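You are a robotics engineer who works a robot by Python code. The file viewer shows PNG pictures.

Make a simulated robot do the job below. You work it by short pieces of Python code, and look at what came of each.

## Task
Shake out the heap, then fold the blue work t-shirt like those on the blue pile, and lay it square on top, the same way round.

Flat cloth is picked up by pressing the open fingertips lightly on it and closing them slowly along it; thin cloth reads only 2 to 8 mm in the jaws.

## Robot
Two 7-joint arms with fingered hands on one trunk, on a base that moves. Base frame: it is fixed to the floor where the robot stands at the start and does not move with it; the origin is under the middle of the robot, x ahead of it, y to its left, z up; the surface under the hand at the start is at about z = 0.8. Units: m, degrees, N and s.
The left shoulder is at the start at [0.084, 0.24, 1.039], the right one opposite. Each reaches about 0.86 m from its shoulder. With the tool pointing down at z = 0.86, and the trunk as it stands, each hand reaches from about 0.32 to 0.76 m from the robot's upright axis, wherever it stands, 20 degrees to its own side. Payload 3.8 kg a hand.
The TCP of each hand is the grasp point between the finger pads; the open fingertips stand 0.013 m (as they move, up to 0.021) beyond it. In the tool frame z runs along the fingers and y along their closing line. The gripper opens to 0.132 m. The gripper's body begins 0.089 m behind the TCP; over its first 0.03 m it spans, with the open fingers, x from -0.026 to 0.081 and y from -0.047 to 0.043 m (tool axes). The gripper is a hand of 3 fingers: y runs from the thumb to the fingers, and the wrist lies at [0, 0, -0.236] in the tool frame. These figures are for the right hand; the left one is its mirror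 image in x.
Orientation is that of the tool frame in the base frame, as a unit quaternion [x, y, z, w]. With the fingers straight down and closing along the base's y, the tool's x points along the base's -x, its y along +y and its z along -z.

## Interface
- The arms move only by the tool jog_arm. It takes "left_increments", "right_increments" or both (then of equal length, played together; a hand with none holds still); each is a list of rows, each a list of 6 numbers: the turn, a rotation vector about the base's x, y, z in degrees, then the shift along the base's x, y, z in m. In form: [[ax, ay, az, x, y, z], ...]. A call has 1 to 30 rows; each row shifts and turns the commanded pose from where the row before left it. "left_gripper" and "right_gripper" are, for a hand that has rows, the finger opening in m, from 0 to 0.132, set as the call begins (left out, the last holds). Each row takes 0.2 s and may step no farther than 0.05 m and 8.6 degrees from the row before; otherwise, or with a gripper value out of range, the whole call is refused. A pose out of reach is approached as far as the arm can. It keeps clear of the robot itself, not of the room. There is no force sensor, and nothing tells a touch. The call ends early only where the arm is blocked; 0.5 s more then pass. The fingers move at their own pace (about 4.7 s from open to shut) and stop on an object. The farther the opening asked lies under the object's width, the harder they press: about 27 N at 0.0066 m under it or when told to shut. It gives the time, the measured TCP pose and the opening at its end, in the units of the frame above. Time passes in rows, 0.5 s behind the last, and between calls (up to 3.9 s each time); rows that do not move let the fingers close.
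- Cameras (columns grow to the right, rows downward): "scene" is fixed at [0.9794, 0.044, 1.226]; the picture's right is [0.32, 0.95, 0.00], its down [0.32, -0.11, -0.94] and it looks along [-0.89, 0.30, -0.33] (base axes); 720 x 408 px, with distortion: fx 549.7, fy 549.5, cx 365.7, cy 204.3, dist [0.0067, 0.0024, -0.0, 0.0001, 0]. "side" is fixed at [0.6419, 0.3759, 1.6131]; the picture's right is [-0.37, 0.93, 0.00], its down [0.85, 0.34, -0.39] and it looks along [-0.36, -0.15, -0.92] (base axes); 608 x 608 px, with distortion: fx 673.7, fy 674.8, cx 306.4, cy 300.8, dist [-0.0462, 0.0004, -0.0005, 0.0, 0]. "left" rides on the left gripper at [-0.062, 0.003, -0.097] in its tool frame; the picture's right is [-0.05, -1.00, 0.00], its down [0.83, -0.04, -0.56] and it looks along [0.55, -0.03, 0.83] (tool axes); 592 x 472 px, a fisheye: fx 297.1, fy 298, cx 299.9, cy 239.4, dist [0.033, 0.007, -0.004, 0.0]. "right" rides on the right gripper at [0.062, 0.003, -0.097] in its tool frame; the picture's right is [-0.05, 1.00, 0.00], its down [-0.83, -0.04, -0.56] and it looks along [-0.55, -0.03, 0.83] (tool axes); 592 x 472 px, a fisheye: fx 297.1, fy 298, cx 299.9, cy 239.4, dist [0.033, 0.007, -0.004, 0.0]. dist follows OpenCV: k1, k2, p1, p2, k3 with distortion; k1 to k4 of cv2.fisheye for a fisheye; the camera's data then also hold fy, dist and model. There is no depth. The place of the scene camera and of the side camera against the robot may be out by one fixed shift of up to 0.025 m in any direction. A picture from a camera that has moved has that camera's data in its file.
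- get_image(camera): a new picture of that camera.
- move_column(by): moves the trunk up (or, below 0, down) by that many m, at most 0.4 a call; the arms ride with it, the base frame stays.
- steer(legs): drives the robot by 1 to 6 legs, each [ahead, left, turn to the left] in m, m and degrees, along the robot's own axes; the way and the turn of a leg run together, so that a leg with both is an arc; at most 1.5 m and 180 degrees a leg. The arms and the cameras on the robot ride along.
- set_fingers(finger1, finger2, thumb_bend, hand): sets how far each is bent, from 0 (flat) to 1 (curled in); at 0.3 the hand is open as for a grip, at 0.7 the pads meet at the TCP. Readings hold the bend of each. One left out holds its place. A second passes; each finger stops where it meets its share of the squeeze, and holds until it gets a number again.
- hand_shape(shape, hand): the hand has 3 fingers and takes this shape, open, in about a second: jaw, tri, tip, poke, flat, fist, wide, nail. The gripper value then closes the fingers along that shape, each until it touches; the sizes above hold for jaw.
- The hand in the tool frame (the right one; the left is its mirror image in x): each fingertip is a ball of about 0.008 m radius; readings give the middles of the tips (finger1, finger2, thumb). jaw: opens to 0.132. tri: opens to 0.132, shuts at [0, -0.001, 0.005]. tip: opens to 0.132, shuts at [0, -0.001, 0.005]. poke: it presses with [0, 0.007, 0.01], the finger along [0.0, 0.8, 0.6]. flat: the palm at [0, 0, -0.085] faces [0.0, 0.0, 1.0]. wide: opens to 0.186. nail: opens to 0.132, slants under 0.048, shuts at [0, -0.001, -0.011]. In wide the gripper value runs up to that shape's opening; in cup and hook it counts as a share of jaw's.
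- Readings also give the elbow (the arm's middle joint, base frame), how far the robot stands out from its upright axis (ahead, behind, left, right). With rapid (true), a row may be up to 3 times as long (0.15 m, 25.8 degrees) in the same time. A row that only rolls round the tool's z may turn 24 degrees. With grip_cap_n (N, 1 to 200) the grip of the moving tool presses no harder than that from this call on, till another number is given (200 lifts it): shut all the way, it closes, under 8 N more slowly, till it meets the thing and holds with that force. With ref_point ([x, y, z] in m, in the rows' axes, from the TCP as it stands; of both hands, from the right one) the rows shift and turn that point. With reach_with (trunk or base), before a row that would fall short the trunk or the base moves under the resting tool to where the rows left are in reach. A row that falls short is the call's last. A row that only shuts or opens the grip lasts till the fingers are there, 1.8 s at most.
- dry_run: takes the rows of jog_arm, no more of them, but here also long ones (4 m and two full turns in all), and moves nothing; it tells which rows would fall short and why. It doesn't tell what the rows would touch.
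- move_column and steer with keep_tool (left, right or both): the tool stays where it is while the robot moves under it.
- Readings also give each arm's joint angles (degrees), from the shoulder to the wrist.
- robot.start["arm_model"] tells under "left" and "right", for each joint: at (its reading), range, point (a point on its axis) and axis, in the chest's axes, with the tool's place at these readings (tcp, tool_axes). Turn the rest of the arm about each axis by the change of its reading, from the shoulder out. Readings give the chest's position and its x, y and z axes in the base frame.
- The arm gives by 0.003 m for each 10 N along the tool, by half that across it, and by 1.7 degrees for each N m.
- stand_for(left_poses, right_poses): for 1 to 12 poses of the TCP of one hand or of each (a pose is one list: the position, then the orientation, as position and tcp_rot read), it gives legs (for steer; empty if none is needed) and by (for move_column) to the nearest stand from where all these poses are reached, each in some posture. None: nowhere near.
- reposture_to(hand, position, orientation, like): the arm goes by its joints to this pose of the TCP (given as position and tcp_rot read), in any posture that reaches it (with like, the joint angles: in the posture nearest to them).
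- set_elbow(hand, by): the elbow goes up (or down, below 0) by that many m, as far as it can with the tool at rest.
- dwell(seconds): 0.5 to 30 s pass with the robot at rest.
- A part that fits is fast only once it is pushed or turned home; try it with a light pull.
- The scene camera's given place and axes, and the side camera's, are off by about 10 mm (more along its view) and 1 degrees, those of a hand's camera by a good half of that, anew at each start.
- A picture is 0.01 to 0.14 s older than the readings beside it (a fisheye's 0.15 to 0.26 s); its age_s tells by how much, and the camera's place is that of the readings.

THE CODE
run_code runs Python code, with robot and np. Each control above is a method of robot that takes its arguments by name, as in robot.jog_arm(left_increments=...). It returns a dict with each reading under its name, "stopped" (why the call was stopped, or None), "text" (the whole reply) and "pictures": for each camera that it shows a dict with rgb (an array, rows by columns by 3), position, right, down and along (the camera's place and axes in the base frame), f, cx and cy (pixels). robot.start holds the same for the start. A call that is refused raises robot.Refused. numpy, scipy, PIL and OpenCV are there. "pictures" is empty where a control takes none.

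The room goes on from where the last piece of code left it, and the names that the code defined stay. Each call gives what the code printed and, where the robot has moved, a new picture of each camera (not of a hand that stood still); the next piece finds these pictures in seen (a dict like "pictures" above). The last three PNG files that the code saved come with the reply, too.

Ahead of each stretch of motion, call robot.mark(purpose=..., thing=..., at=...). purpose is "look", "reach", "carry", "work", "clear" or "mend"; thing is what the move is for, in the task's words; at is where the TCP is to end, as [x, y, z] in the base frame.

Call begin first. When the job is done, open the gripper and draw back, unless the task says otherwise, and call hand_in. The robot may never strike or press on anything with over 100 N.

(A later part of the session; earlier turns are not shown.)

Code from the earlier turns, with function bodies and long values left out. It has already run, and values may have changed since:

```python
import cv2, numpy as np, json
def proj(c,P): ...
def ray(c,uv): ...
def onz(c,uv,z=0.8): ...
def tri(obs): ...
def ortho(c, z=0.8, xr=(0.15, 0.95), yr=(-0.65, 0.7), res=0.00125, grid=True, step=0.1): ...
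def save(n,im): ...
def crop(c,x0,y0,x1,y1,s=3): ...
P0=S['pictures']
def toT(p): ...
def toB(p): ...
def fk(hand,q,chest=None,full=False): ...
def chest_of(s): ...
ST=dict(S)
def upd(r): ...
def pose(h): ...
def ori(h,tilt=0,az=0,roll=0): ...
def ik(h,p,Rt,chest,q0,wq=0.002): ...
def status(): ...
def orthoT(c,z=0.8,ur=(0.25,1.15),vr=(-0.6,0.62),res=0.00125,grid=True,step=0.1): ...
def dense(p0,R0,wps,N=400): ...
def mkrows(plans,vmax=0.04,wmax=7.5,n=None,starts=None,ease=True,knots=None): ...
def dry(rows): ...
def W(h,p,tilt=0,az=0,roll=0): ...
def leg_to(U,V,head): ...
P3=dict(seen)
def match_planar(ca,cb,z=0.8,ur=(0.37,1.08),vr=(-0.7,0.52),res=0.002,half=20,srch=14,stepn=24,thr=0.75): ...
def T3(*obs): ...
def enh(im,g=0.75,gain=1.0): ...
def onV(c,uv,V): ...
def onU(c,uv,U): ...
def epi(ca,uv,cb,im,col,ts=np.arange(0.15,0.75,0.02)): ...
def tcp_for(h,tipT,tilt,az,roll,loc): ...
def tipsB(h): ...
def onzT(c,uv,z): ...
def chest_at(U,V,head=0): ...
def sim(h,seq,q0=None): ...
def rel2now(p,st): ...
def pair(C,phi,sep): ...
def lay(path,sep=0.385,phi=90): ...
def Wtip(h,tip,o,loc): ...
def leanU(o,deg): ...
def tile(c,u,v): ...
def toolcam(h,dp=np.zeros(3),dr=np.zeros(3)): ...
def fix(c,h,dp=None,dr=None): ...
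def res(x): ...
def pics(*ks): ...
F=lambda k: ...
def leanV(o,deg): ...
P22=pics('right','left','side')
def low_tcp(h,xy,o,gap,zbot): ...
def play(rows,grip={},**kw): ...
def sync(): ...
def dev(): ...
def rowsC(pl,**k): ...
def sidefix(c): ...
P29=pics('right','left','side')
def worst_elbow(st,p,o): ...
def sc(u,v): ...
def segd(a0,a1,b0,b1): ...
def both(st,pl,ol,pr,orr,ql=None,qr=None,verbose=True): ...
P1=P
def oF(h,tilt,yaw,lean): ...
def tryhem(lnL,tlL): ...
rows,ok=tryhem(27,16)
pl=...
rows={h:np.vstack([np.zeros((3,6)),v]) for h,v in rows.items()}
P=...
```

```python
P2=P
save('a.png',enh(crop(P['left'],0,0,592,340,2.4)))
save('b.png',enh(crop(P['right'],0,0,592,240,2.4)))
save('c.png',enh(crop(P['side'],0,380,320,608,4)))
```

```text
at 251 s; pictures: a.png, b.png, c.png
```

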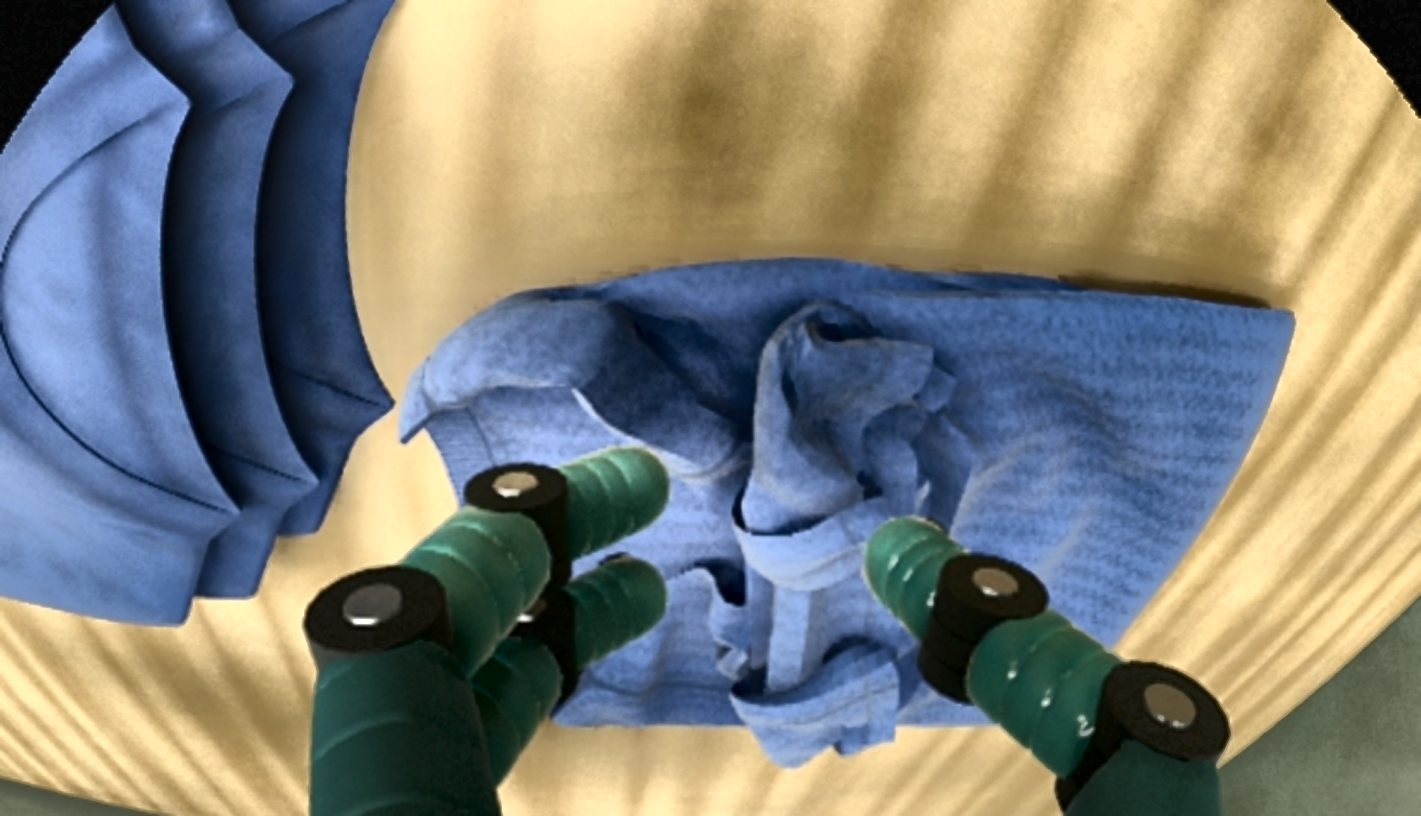

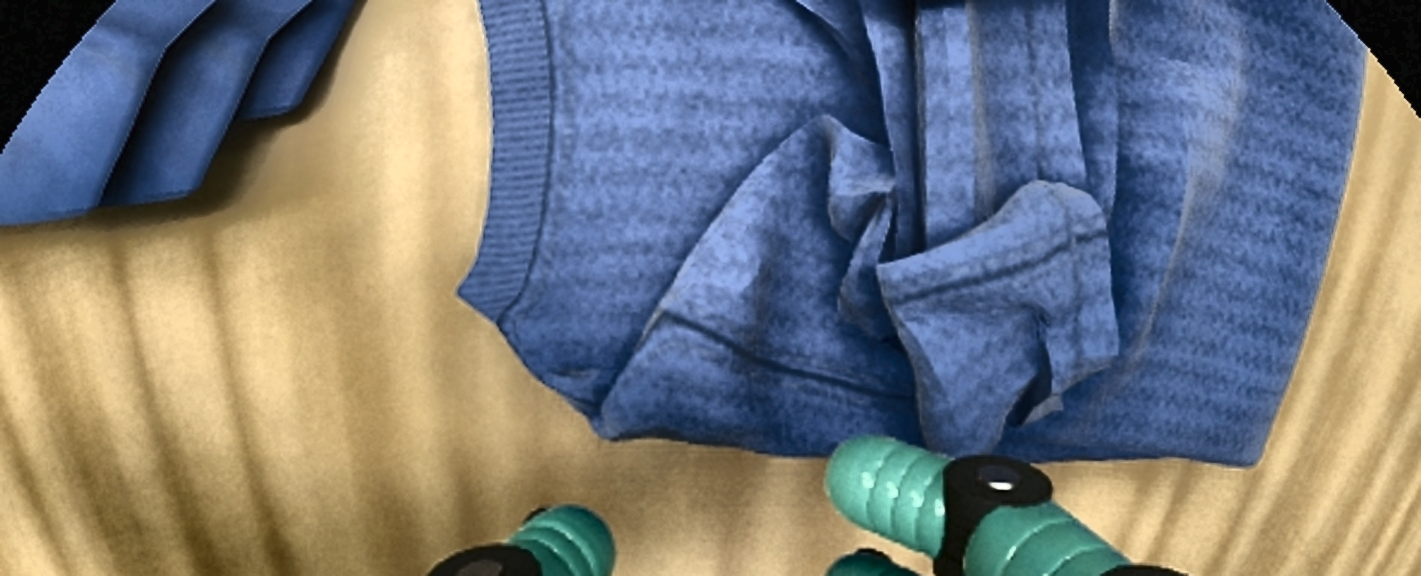

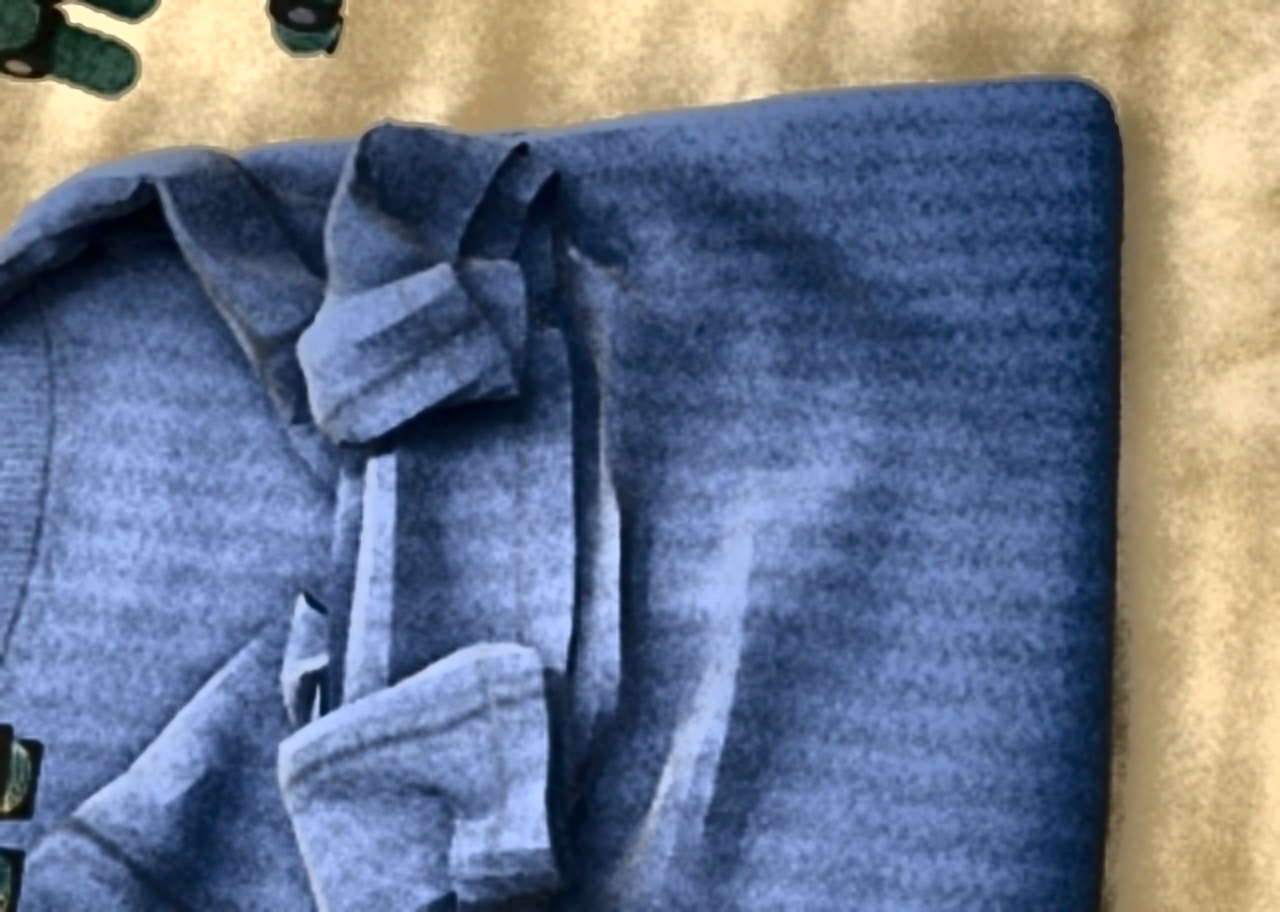

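```python
L=P2['left']; Rr=P1['right']; S=sidefix(P2['side'])
save('a.png',enh(crop(Rr,0,0,240,330,4)))
d=lambda u,v:(u/2.4,v/2.4)
print('top far');T3((L,d(240,512)),(Rr,(149,169)))
print('top near');T3((L,d(190,102)),(Rr,(17,46)))
print('mid far');T3((L,d(318,483)),(Rr,(173,135)))
print('mid near');T3((L,d(293,82)),(Rr,(44,19)))
print('bot far');T3((L,d(392,405)),(Rr,(179,87)))
R2=P2['right']
print('far shoulder top/mid/bot');T3((L,d(183,625)),(Rr,(170,236)))
T3((L,d(255,597)),(Rr,(192,212)),(R2,d(200,190)))
T3((L,d(318,532)),(Rr,(197,167)),(R2,d(298,110)))
print('fold near corner');T3((L,d(1293,315)),(S,(1105/4,380+88/4)))
print('hem lumps');T3((R2,d(878,265)),(S,(282/4,380+748/4)))
T3((R2,d(1115,352)),(S,(552/4,380+850/4)))
T3((L,d(735,515)),(S,(300/4,380+350/4)))
```

```text
top far
[ 0.6718 -0.2299  0.8435] [0.0013 0.0013]
top near
[ 0.5274 -0.2195  0.8466] [0.0014 0.0014]
mid far
[ 0.6693 -0.2028  0.8263] [0.0008 0.0008]
mid near
[ 0.527  -0.1999  0.8261] [0.0022 0.0022]
bot far
[ 0.6467 -0.1783  0.8049] [0.0018 0.0018]
far shoulder top/mid/bot
[ 0.7226 -0.2637  0.8592] [0.0001 0.0001]
[ 0.7312 -0.2463  0.8352] [0.0053 0.0032 0.0052]
[ 0.709  -0.2193  0.8139] [0.0062 0.0034 0.0058]
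fold near corner
[0.5217 0.1524 0.8228] [0.0021 0.0021]
hem lumps
[ 0.7455 -0.0351  0.8431] [0.0028 0.0028]
[0.756  0.0473 0.8597] [0.0012 0.0012]
[ 0.6397 -0.0532  0.8548] [0.0016 0.0016]
at 251 s; pictures: a.png
```

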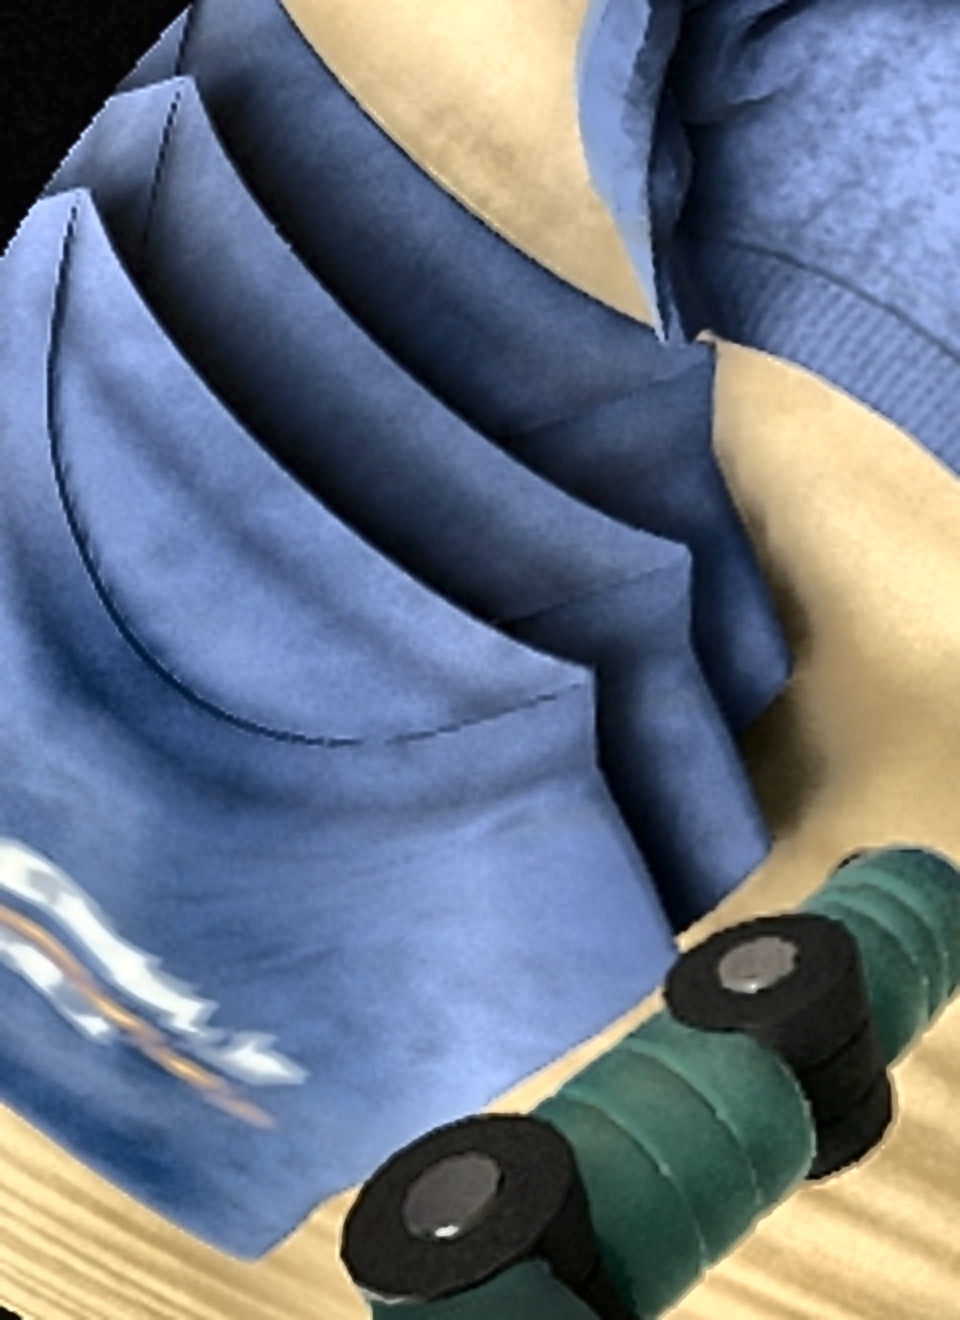

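```python
def iscam(c): return isinstance(c,dict) and 'rgb' in c and 'position' in c
lst=[]
for k,v in list(globals().items()):
    if iscam(v): lst.append((k,v))
    elif isinstance(v,dict):
        for kk,vv in v.items():
            if iscam(vv): lst.append((f'{k}[{kk!r}]',vv))
for k,c in lst:
    uv=proj(c,toB([0.574,-0.35,0.85])); print(k,toT(c['position']).round(3),uv.round(0),c['rgb'].shape)
s0=robot.start['pictures']; print(s0.keys())
save('a.png',enh(crop(s0['side'],0,240,120,480,4)))
save('b.png',enh(crop(s0['right'],0,0,592,472,2)))
save('c.png',enh(crop(P2['side'],0,240,120,480,4)))
```

```text
seen['scene'] [ 0.964 -0.177  1.226] [-1000. -1000.] (408, 720, 3)
seen['right'] [ 0.715 -0.107  1.055] [-1000. -1000.] (472, 592, 3)
seen['left'] [ 0.494 -0.096  1.02 ] [-52. 116.] (472, 592, 3)
seen['side'] [0.71  0.222 1.613] [-148.  379.] (608, 608, 3)
S [0.72  0.219 1.613] [-142.  372.] (608, 608, 3)
P0['scene'] [ 0.964 -0.177  1.226] [-1000. -1000.] (408, 720, 3)
P0['right'] [ 0.379 -0.024  1.166] [134. 277.] (472, 592, 3)
P0['left'] [0.504 0.392 1.139] [-1000. -1000.] (472, 592, 3)
P0['side'] [0.71  0.222 1.613] [-148.  379.] (608, 608, 3)
c [0.687 0.514 0.937] [240. 506.] (472, 592, 3)
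P1['side'] [0.71  0.222 1.613] [-148.  379.] (608, 608, 3)
P1['scene'] [ 0.964 -0.177  1.226] [-1000. -1000.] (408, 720, 3)
P1['left'] [0.475 0.386 1.026] [-122.  200.] (472, 592, 3)
P1['right'] [ 0.65  -0.072  1.035] [ 15. 186.] (472, 592, 3)
b [ 0.605 -0.254  1.22 ] [376. 254.] (472, 592, 3)
P2['side'] [0.71  0.222 1.613] [-148.  379.] (608, 608, 3)
P2['scene'] [ 0.964 -0.177  1.226] [-1000. -1000.] (408, 720, 3)
P2['left'] [ 0.49  -0.107  1.026] [-42. 119.] (472, 592, 3)
P2['right'] [ 0.712 -0.109  1.057] [-1000. -1000.] (472, 592, 3)
P3['scene'] [ 0.964 -0.177  1.226] [-1000. -1000.] (408, 720, 3)
P3['right'] [ 0.604 -0.256  1.217] [378. 255.] (472, 592, 3)
P3['left'] [0.678 0.219 1.155] [614. 278.] (472, 592, 3)
P3['side'] [0.71  0.222 1.613] [-148.  379.] (608, 608, 3)
Pa [0.74  0.23  0.928] [701. 347.] (472, 592, 3)
P4['right'] [ 0.482 -0.335  1.444] [376. 578.] (472, 592, 3)
P4['left'] [0.491 0.154 1.658] [433. 435.] (472, 592, 3)
P4['side'] [0.71  0.222 1.613] [-148.  379.] (608, 608, 3)
P4['scene'] [ 0.964 -0.177  1.226] [-1000. -1000.] (408, 720, 3)
P5['right'] [ 0.55  -0.189  1.474] [-1000. -1000.] (472, 592, 3)
P5['side'] [0.71  0.222 1.613] [-148.  379.] (608, 608, 3)
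P5['scene'] [ 0.964 -0.177  1.226] [-1000. -1000.] (408, 720, 3)
P5['left'] [0.491 0.154 1.658] [433. 435.] (472, 592, 3)
P6['right'] [ 0.497 -0.074  1.516] [418. 659.] (472, 592, 3)
P6['side'] [0.71  0.222 1.613] [-148.  379.] (608, 608, 3)
P6['scene'] [ 0.964 -0.177  1.226] [-1000. -1000.] (408, 720, 3)
P6['left'] [0.492 0.154 1.658] [433. 435.] (472, 592, 3)
P7['right'] [ 0.572 -0.023  1.52 ] [-1000. -1000.] (472, 592, 3)
P8['left'] [0.476 0.263 1.406] [377. 346.] (472, 592, 3)
P8['scene'] [ 0.964 -0.177  1.226] [-1000. -1000.] (408, 720, 3)
P8['side'] [0.71  0.222 1.613] [-148.  379.] (608, 608, 3)
P8['right'] [ 0.515 -0.141  1.683] [409. 599.] (472, 592, 3)
P9['left'] [0.502 0.183 1.334] [367. 302.] (472, 592, 3)
P9['scene'] [ 0.964 -0.177  1.226] [-1000. -1000.] (408, 720, 3)
P9['side'] [0.71  0.222 1.613] [-148.  379.] (608, 608, 3)
P10['left'] [0.473 0.252 1.58 ] [606. 214.] (472, 592, 3)
P10['right'] [ 0.532 -0.09   1.581] [224. 482.] (472, 592, 3)
P10['scene'] [ 0.964 -0.177  1.226] [-1000. -1000.] (408, 720, 3)
P10['side'] [0.71  0.222 1.613] [-148.  379.] (608, 608, 3)
l [ 0.489 -0.103  1.104] [552. 139.] (472, 592, 3)
P11['left'] [0.466 0.238 1.57 ] [655. 106.] (472, 592, 3)
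P11['right'] [ 0.527 -0.094  1.57 ] [118. 430.] (472, 592, 3)
P11['scene'] [ 0.964 -0.177  1.226] [-1000. -1000.] (408, 720, 3)
P11['side'] [0.71  0.222 1.613] [-148.  379.] (608, 608, 3)
P12['left'] [0.356 0.366 1.558] [-1000. -1000.] (472, 592, 3)
P12['right'] [0.659 0.416 1.54 ] [-1000. -1000.] (472, 592, 3)
P12['scene'] [ 0.964 -0.177  1.226] [-1000. -1000.] (408, 720, 3)
P12['side'] [0.71  0.222 1.613] [-148.  379.] (608, 608, 3)
P13['left'] [0.385 0.168 1.296] [604.  82.] (472, 592, 3)
P13['right'] [0.702 0.173 1.237] [-1000. -1000.] (472, 592, 3)
P13['scene'] [ 0.964 -0.177  1.226] [-1000. -1000.] (408, 720, 3)
P13['side'] [0.71  0.222 1.613] [-148.  379.] (608, 608, 3)
P14['left'] [0.427 0.007 1.175] [557.  72.] (472, 592, 3)
P14['right'] [ 0.764 -0.071  1.118] [-1000. -1000.] (472, 592, 3)
P14['scene'] [ 0.964 -0.177  1.226] [-1000. -1000.] (408, 720, 3)
P14['side'] [0.71  0.222 1.613] [-148.  379.] (608, 608, 3)
P15['left'] [ 0.489 -0.103  1.104] [552. 139.] (472, 592, 3)
P15['right'] [ 0.708 -0.183  1.091] [-107.  236.] (472, 592, 3)
P15['scene'] [ 0.964 -0.177  1.226] [-1000. -1000.] (408, 720, 3)
P15['side'] [0.71  0.222 1.613] [-148.  379.] (608, 608, 3)
rr [ 0.708 -0.183  1.091] [-107.  236.] (472, 592, 3)
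sd [0.71  0.222 1.613] [-148.  379.] (608, 608, 3)
P16['left'] [ 0.521 -0.168  1.105] [432.  32.] (472, 592, 3)
P16['right'] [ 0.631 -0.374  1.091] [ 42. 118.] (472, 592, 3)
P16['side'] [0.71  0.222 1.613] [-148.  379.] (608, 608, 3)
P17['left'] [ 0.568 -0.061  0.926] [537.  99.] (472, 592, 3)
l2 [ 0.568 -0.061  0.926] [537.  99.] (472, 592, 3)
TC['left'] [-0.06   0.016 -0.098] [344. 256.] (472, 592, 3)
TC['right'] [ 0.061 -0.011 -0.098] [ 215. -105.] (472, 592, 3)
P18['left'] [ 0.614 -0.156  0.971] [424. 137.] (472, 592, 3)
P18['side'] [0.71  0.222 1.613] [-148.  379.] (608, 608, 3)
P18['scene'] [ 0.964 -0.177  1.226] [-1000. -1000.] (408, 720, 3)
P19['left'] [ 0.613 -0.114  0.946] [476. 144.] (472, 592, 3)
P19['right'] [ 0.787 -0.231  1.088] [373. 461.] (472, 592, 3)
P20['right'] [ 0.774 -0.128  0.978] [519. 380.] (472, 592, 3)
P20['left'] [ 0.552 -0.178  1.009] [588. 192.] (472, 592, 3)
P21['right'] [ 0.782 -0.274  0.974] [534. 533.] (472, 592, 3)
P21['left'] [ 0.536 -0.231  1.017] [576. 161.] (472, 592, 3)
P22['right'] [ 0.787 -0.201  1.099] [398. 447.] (472, 592, 3)
P22['left'] [ 0.568 -0.037  1.123] [549. 249.] (472, 592, 3)
P22['side'] [0.71  0.222 1.613] [-148.  379.] (608, 608, 3)
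P23['right'] [ 0.878 -0.14   0.984] [387. 601.] (472, 592, 3)
P23['left'] [0.838 0.439 0.982] [635. 422.] (472, 592, 3)
P24['right'] [ 0.876 -0.054  0.946] [-1000. -1000.] (472, 592, 3)
P24['left'] [0.836 0.47  0.954] [656. 474.] (472, 592, 3)
P24['side'] [0.71  0.222 1.613] [-148.  379.] (608, 608, 3)
P25['right'] [ 0.619 -0.057  0.944] [-1000. -1000.] (472, 592, 3)
P25['left'] [0.643 0.423 0.951] [-1000. -1000.] (472, 592, 3)
P25['side'] [0.71  0.222 1.613] [-148.  379.] (608, 608, 3)
P26['left'] [0.683 0.497 0.989] [245. 493.] (472, 592, 3)
P26['scene'] [ 0.964 -0.177  1.226] [-1000. -1000.] (408, 720, 3)
P27['left'] [0.743 0.533 0.988] [198. 497.] (472, 592, 3)
P27['right'] [ 0.837 -0.056  1.031] [517. 601.] (472, 592, 3)
P28['right'] [ 0.688 -0.074  0.947] [-1000. -1000.] (472, 592, 3)
P28['left'] [0.613 0.515 0.916] [208. 541.] (472, 592, 3)
P28['side'] [0.71  0.222 1.613] [-148.  379.] (608, 608, 3)
P29['right'] [ 0.642 -0.05   1.088] [488. 361.] (472, 592, 3)
P29['left'] [0.598 0.467 1.062] [257. 466.] (472, 592, 3)
P29['side'] [0.71  0.222 1.613] [-148.  379.] (608, 608, 3)
P30['right'] [0.415 0.031 0.966] [541. 383.] (472, 592, 3)
P30['left'] [0.391 0.484 0.971] [319. 500.] (472, 592, 3)
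P30['side'] [0.71  0.222 1.613] [-148.  379.] (608, 608, 3)
P30['scene'] [ 0.964 -0.177  1.226] [-1000. -1000.] (408, 720, 3)
P31['right'] [0.68  0.061 0.929] [150. 522.] (472, 592, 3)
P31['left'] [0.547 0.489 0.942] [264. 515.] (472, 592, 3)
P31['side'] [0.71  0.222 1.613] [-148.  379.] (608, 608, 3)
P['side'] [0.71  0.222 1.613] [-148.  379.] (608, 608, 3)
P['scene'] [ 0.964 -0.177  1.226] [-1000. -1000.] (408, 720, 3)
P['left'] [ 0.49  -0.107  1.026] [-42. 119.] (472, 592, 3)
P['right'] [ 0.712 -0.109  1.057] [-1000. -1000.] (472, 592, 3)
C [ 0.964 -0.177  1.226] [-1000. -1000.] (408, 720, 3)
L [ 0.49  -0.107  1.026] [-42. 119.] (472, 592, 3)
Rr [ 0.65  -0.072  1.035] [ 15. 186.] (472, 592, 3)
R2 [ 0.712 -0.109  1.057] [-1000. -1000.] (472, 592, 3)
dict_keys(['scene', 'right', 'left', 'side'])
at 251 s; pictures: a.png, b.png, c.png
```

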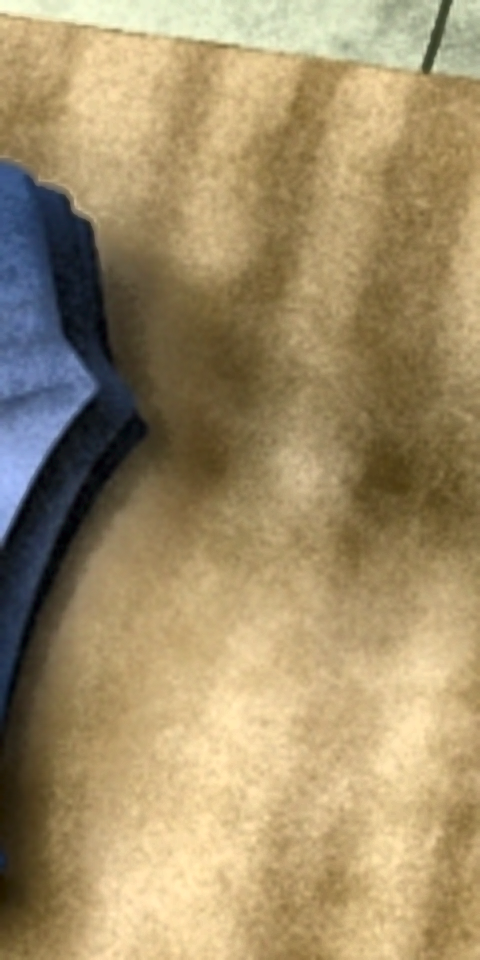

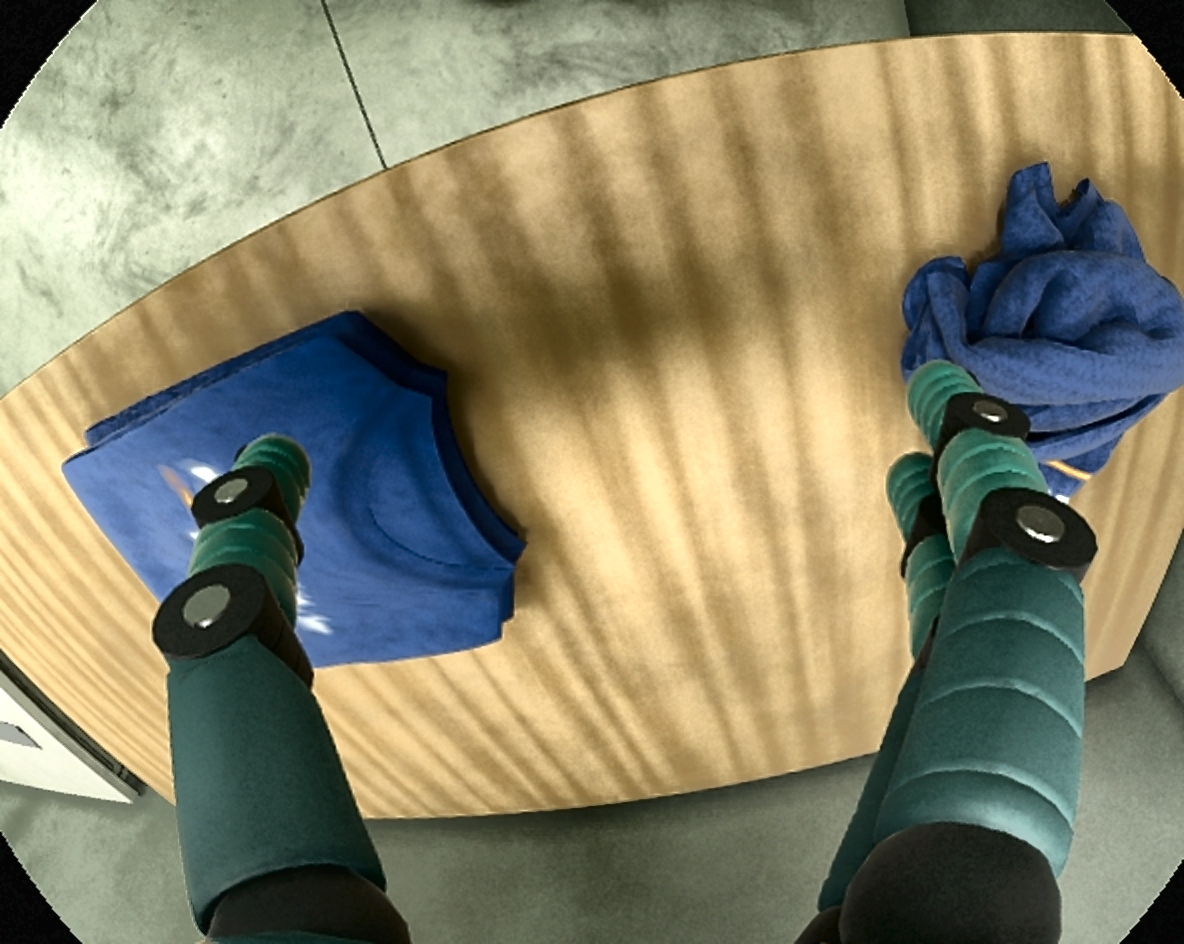

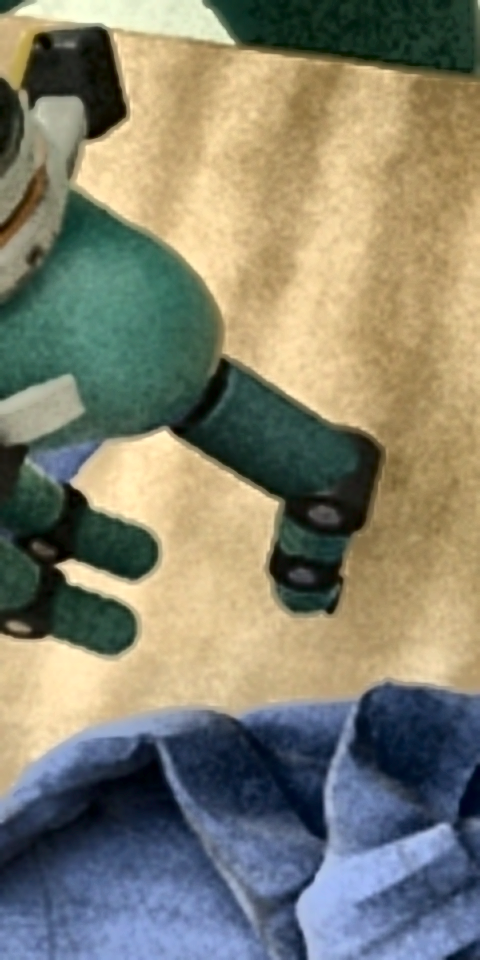

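```python
def fx(c,h):
    return c if c.get('fixed') else c
print(P3['right'].keys(), P0['right'].keys())
S0=sidefix(P0['side'])
print('start near collar pts: top',onzT(S0,(98/4,240+385/4),0.845),'mid',onzT(S0,(133/4,240+405/4),0.826),'bot',onzT(S0,(148/4,240+432/4),0.805))
ims=[enh(orthoT(c,0.85,(0.38,0.8),(-0.68,-0.1),0.0008,step=0.05)) for c in (P0['right'],P3['right'],P22['right'],P29['right'])]
save('a.png',np.vstack([np.hstack(ims[:2]),np.hstack(ims[2:])]))
```

```text
dict_keys(['position', 'right', 'down', 'along', 'f', 'cx', 'cy', 'fy', 'dist', 'model', 'age_s', 'rgb']) dict_keys(['position', 'right', 'down', 'along', 'f', 'cx', 'cy', 'fy', 'dist', 'model', 'age_s', 'rgb'])
start near collar pts: top [ 0.4968 -0.1643  0.845 ] mid [ 0.4959 -0.1608  0.826 ] bot [ 0.498  -0.1633  0.805 ]
at 251 s; pictures: a.png
```

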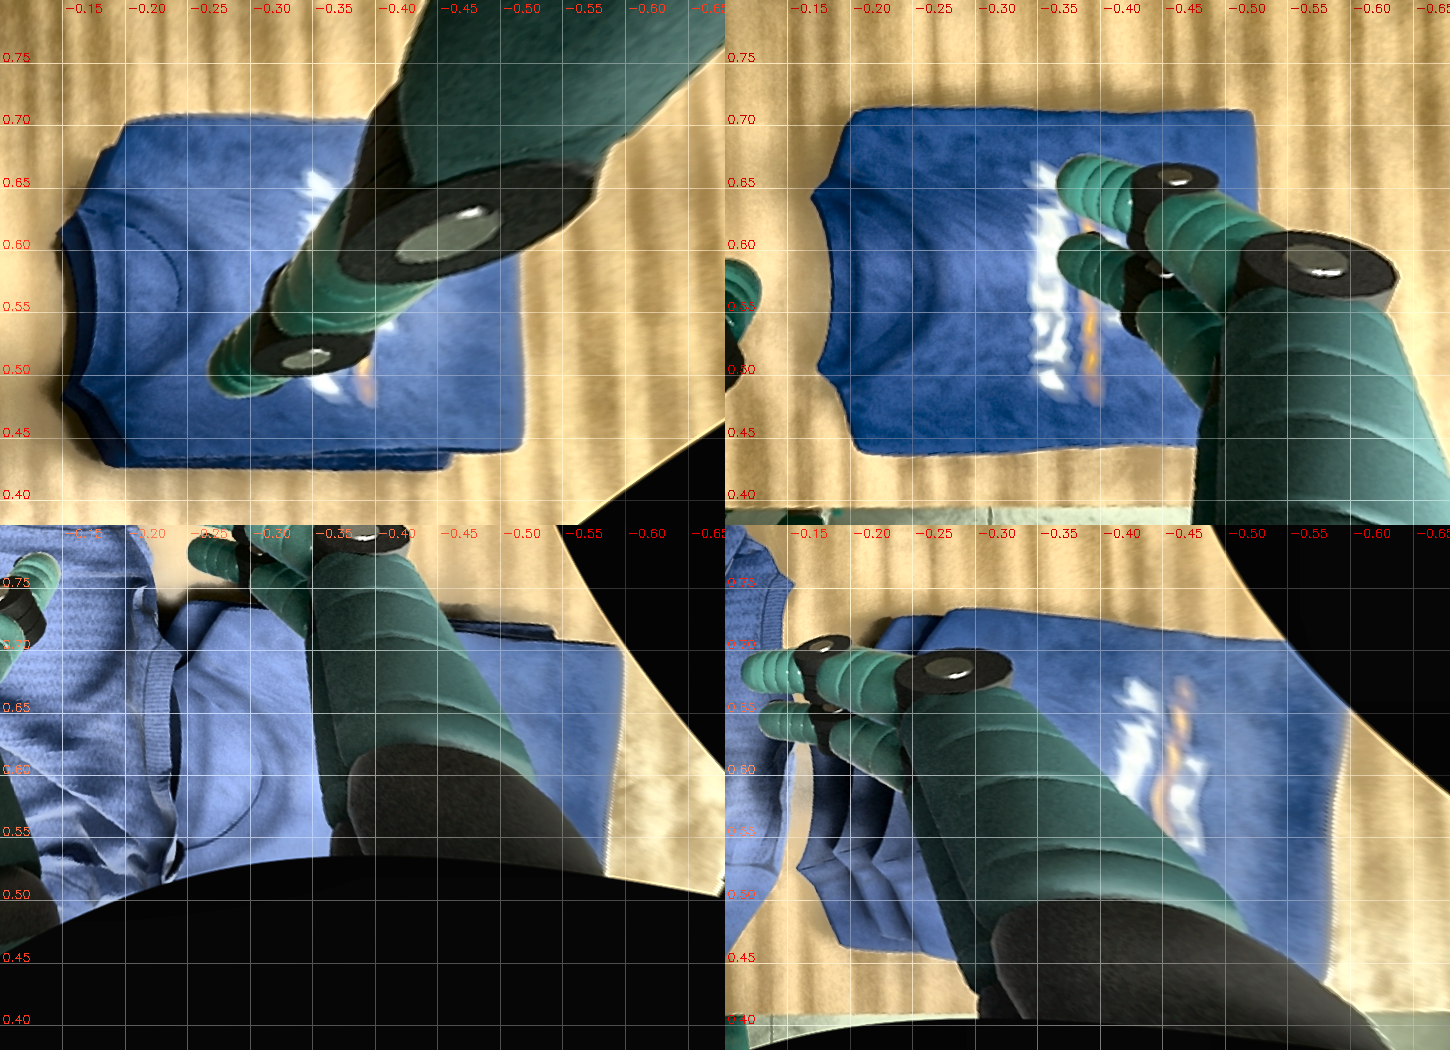

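```python
oP=ori('right',0,0,90)
pl={'right':[(toB([0.73,-0.36,0.975]),ori('right',0,0,145)),(toB([0.575,-0.635,0.95]),oP)]}
rows=rowsC(pl,vmax=0.048,wmax=8.4)
ok=dry(rows)
r2=mkrows({'right':[(toB([0.575,-0.64,0.83]),oP),(toB([0.575,-0.55,0.83]),oP)]},starts={'right':(toB([0.575,-0.635,0.95]),oP)})
ok2=dry({'right':np.vstack([rows['right'],r2['right']])})
q=ST['right_joint angles']
for p,o in pl['right']+[(toB([0.575,-0.64,0.83]),oP)]:
    q,e,el=ik('right',p,o,chest_at(0.151,-0.198,47.1),q,wq=0.004); print(q.round(0),round(e,3),el.round(2))
```

```text
dry 15 rows: every row is in reach
dry 23 rows: every row is in reach
[ 68. 125. -76. 115. 109. -68.  -3.] 0.0 [ 0.54 -0.56  1.31]
[  28.  147. -108.  115.  164.  -32.  -36.] 0.018 [ 0.46 -0.53  1.41]
[  43.  133. -125.  113.  164.  -15.  -38.] 0.0 [ 0.5  -0.57  1.35]
at 251 s; pictures: scene, side
```

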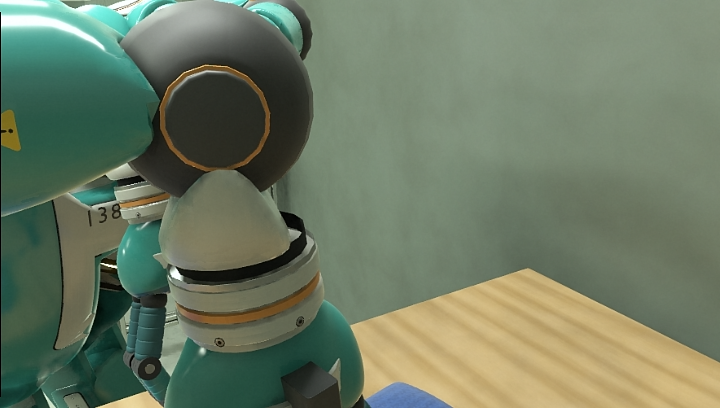

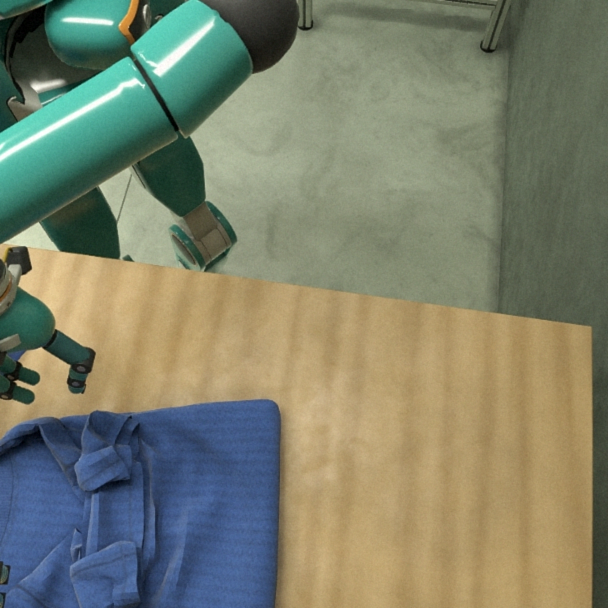

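```python
pl={'right':[(toB([0.735,-0.37,0.945]),ori('right',0,0,145)),(toB([0.578,-0.635,0.92]),oP)]}
rows=rowsC(pl,vmax=0.048,wmax=8.4)
if dry(rows):
    robot.mark(purpose='mend',thing='blue pile (push the shifted shirts back square)',at=toB([0.575,-0.555,0.83]).tolist())
    play(rows,grip={'right':0.125}); dev(); status()
    P=pics('right','left')
    save('a.png',enh(orthoT(P['right'],0.855,(0.38,0.8),(-0.75,-0.4),0.0005,step=0.02)))
```

```text
dry 15 rows: every row is in reach
dev {'left': [-0.4, -0.2, -0.3], 'right': [0.2, -0.2, -0.1]}
left T [ 0.5746 -0.0702  0.9397] z [ 0.22  0.12 -0.97] y [ 0.18 -0.98 -0.09] grip 0.0348 q [109.3, 0.8, -80.8, 74.9, -98.8, 79.0, 150.5] elb [0.305 0.102 1.208]
right T [ 0.5782 -0.6352  0.9199] z [-0.    0.01 -1.  ] y [ 1.  0. -0.] grip 0.1239 q [33.9, 146.8, -112.0, 116.9, 158.9, -27.6, -32.8] elb [ 0.448 -0.542  1.408]
t 254.9 base T [ 0.151 -0.198] 47.1 chest [ 0.145 -0.203  1.175] [ 0.49  0.85 -0.17] [-0.47, 0.011] stopped None
at 255 s; pictures: scene, right, side, a.png
```

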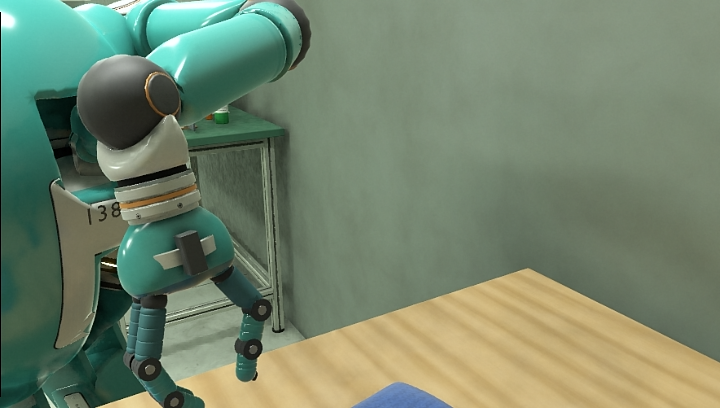

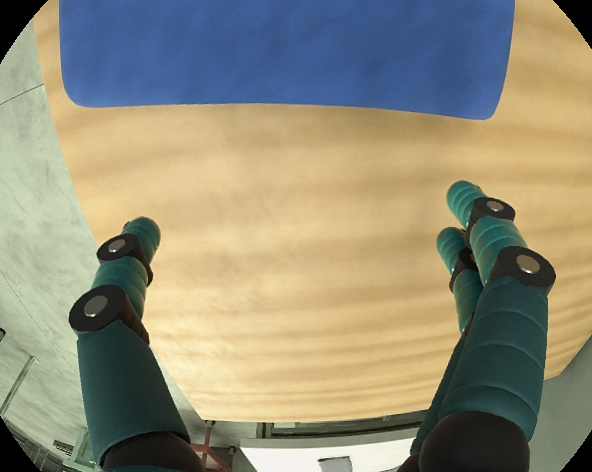

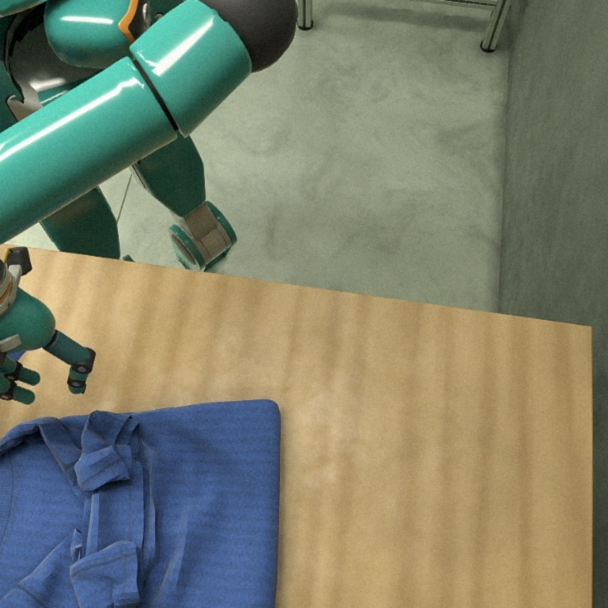

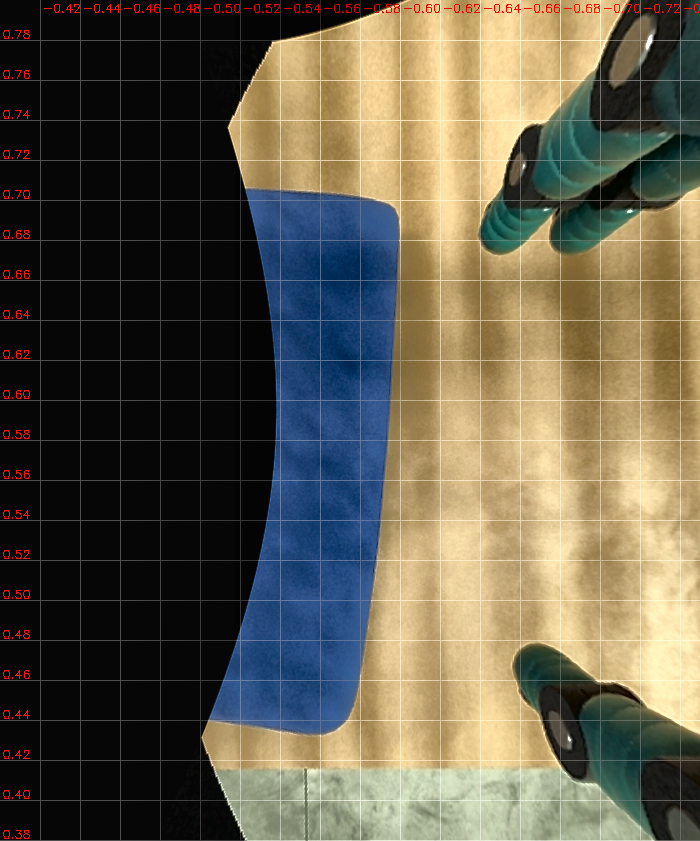

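```python
oP=ori('right',0,0,85.8)
a=rowsC({'right':[(toB([0.578,-0.622,0.85]),oP),(toB([0.578,-0.605,0.831]),oP)]},vmax=0.025)
b=mkrows({'right':[(toB([0.576,-0.536,0.831]),oP)]},starts={'right':(toB([0.578,-0.605,0.831]),oP)},vmax=0.008)
rows={'right':np.vstack([a['right'],b['right']])}
if dry(rows):
    robot.mark(purpose='mend',thing='blue pile (push the shifted shirts back square)',at=toB([0.576,-0.536,0.831]).tolist())
    play(rows); dev(); status()
    P=pics('right','left','side')
    save('a.png',enh(orthoT(P['right'],0.85,(0.38,0.8),(-0.65,-0.35),0.0005,step=0.02)))
    save('b.png',enh(crop(P['left'],0,0,300,340,3)))
```

```text
dry 17 rows: every row is in reach
dev {'left': [-0.3, -0.4, 0.0], 'right': [-0.1, 0.1, -0.2]}
left T [ 0.5747 -0.0704  0.94  ] z [ 0.22  0.13 -0.97] y [ 0.18 -0.98 -0.09] grip 0.0348 q [109.4, 0.8, -80.8, 74.9, -98.8, 79.0, 150.5] elb [0.306 0.102 1.208]
right T [ 0.5759 -0.5359  0.8308] z [-0.  0. -1.] y [ 1.   -0.08 -0.  ] grip 0.1247 q [12.0, 131.9, -88.8, 129.5, 136.4, -3.4, 9.3] elb [ 0.537 -0.52   1.363]
t 258.6 base T [ 0.151 -0.198] 47.1 chest [ 0.145 -0.203  1.175] [ 0.49  0.85 -0.17] [-0.47, 0.011] stopped None
at 259 s; pictures: scene, right, side, a.png, b.png
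```

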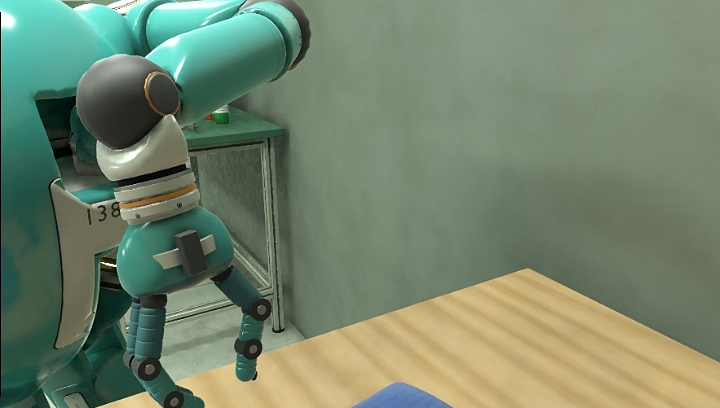

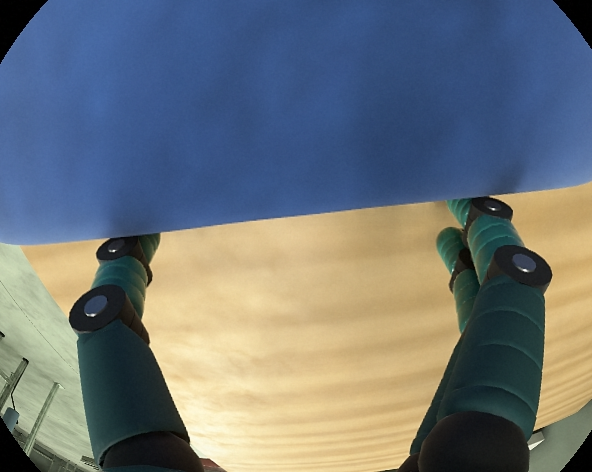

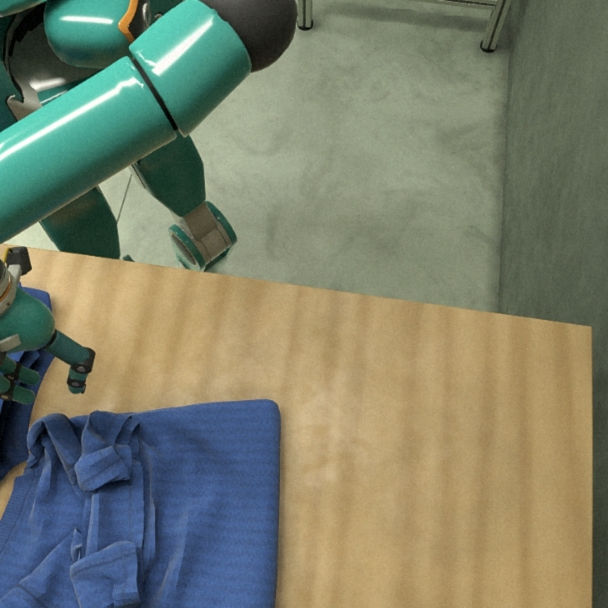

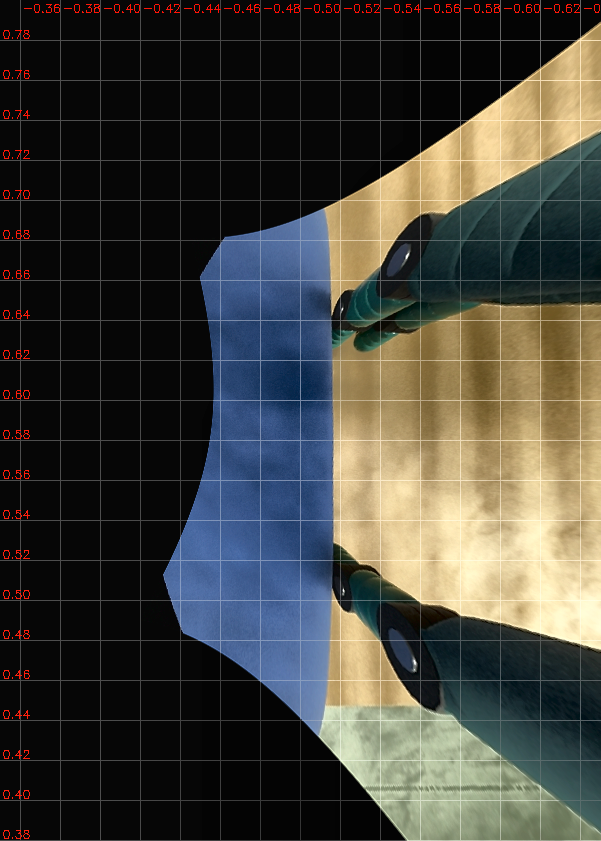

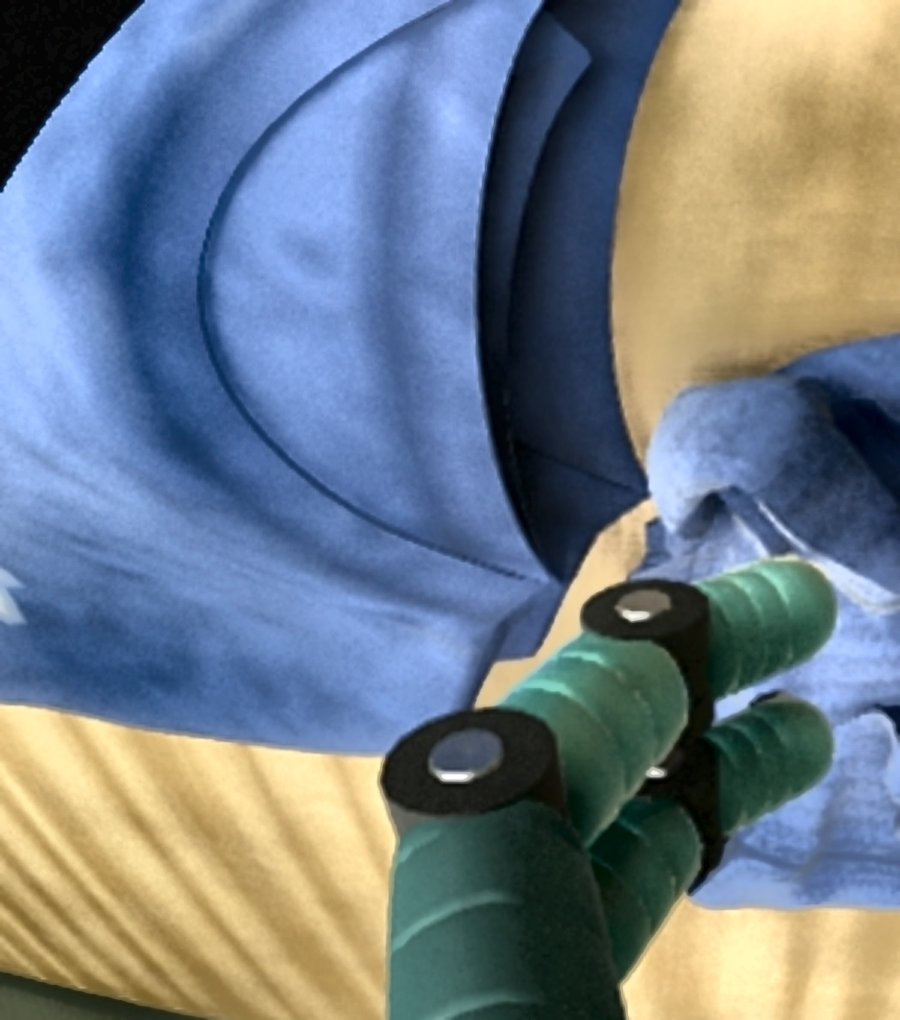

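```python
status()
Q1=pics('right','left','side')
L=Q1['left']; S=sidefix(Q1['side'])
save('a.png',enh(crop(Q1['side'],0,260,160,608,3)))
d3=lambda u,v:(u/3,v/3)
print('top far',onzT(L,d3(553,580),0.844),'mid near',onzT(L,d3(592,60),0.826),'bot far',onzT(L,d3(648,495),0.805))
save('b.png',np.hstack([enh(orthoT(L,z,(0.42,0.8),(-0.32,-0.06),0.0006,step=0.02)) for z in(0.805,0.826,0.845)]))
save('c.png',enh(orthoT(S,0.805,(0.4,0.85),(-0.27,0.25),0.0006,step=0.05)))
```

```text
left T [ 0.5747 -0.0704  0.94  ] z [ 0.22  0.13 -0.97] y [ 0.18 -0.98 -0.09] grip 0.0348 q [109.4, 0.8, -80.8, 74.9, -98.8, 79.0, 150.5] elb [0.306 0.102 1.208]
right T [ 0.5759 -0.5359  0.8308] z [-0.  0. -1.] y [ 1.   -0.08 -0.  ] grip 0.1247 q [12.0, 131.9, -88.8, 129.5, 136.4, -3.4, 9.3] elb [ 0.537 -0.52   1.363]
t 258.6 base T [ 0.151 -0.198] 47.1 chest [ 0.145 -0.203  1.175] [ 0.49  0.85 -0.17] [-0.47, 0.011] stopped None
top far [ 0.6391 -0.1484  0.844 ] mid near [ 0.5152 -0.1479  0.826 ] bot far [ 0.6358 -0.1285  0.805 ]
at 259 s; pictures: a.png, b.png, c.png
```

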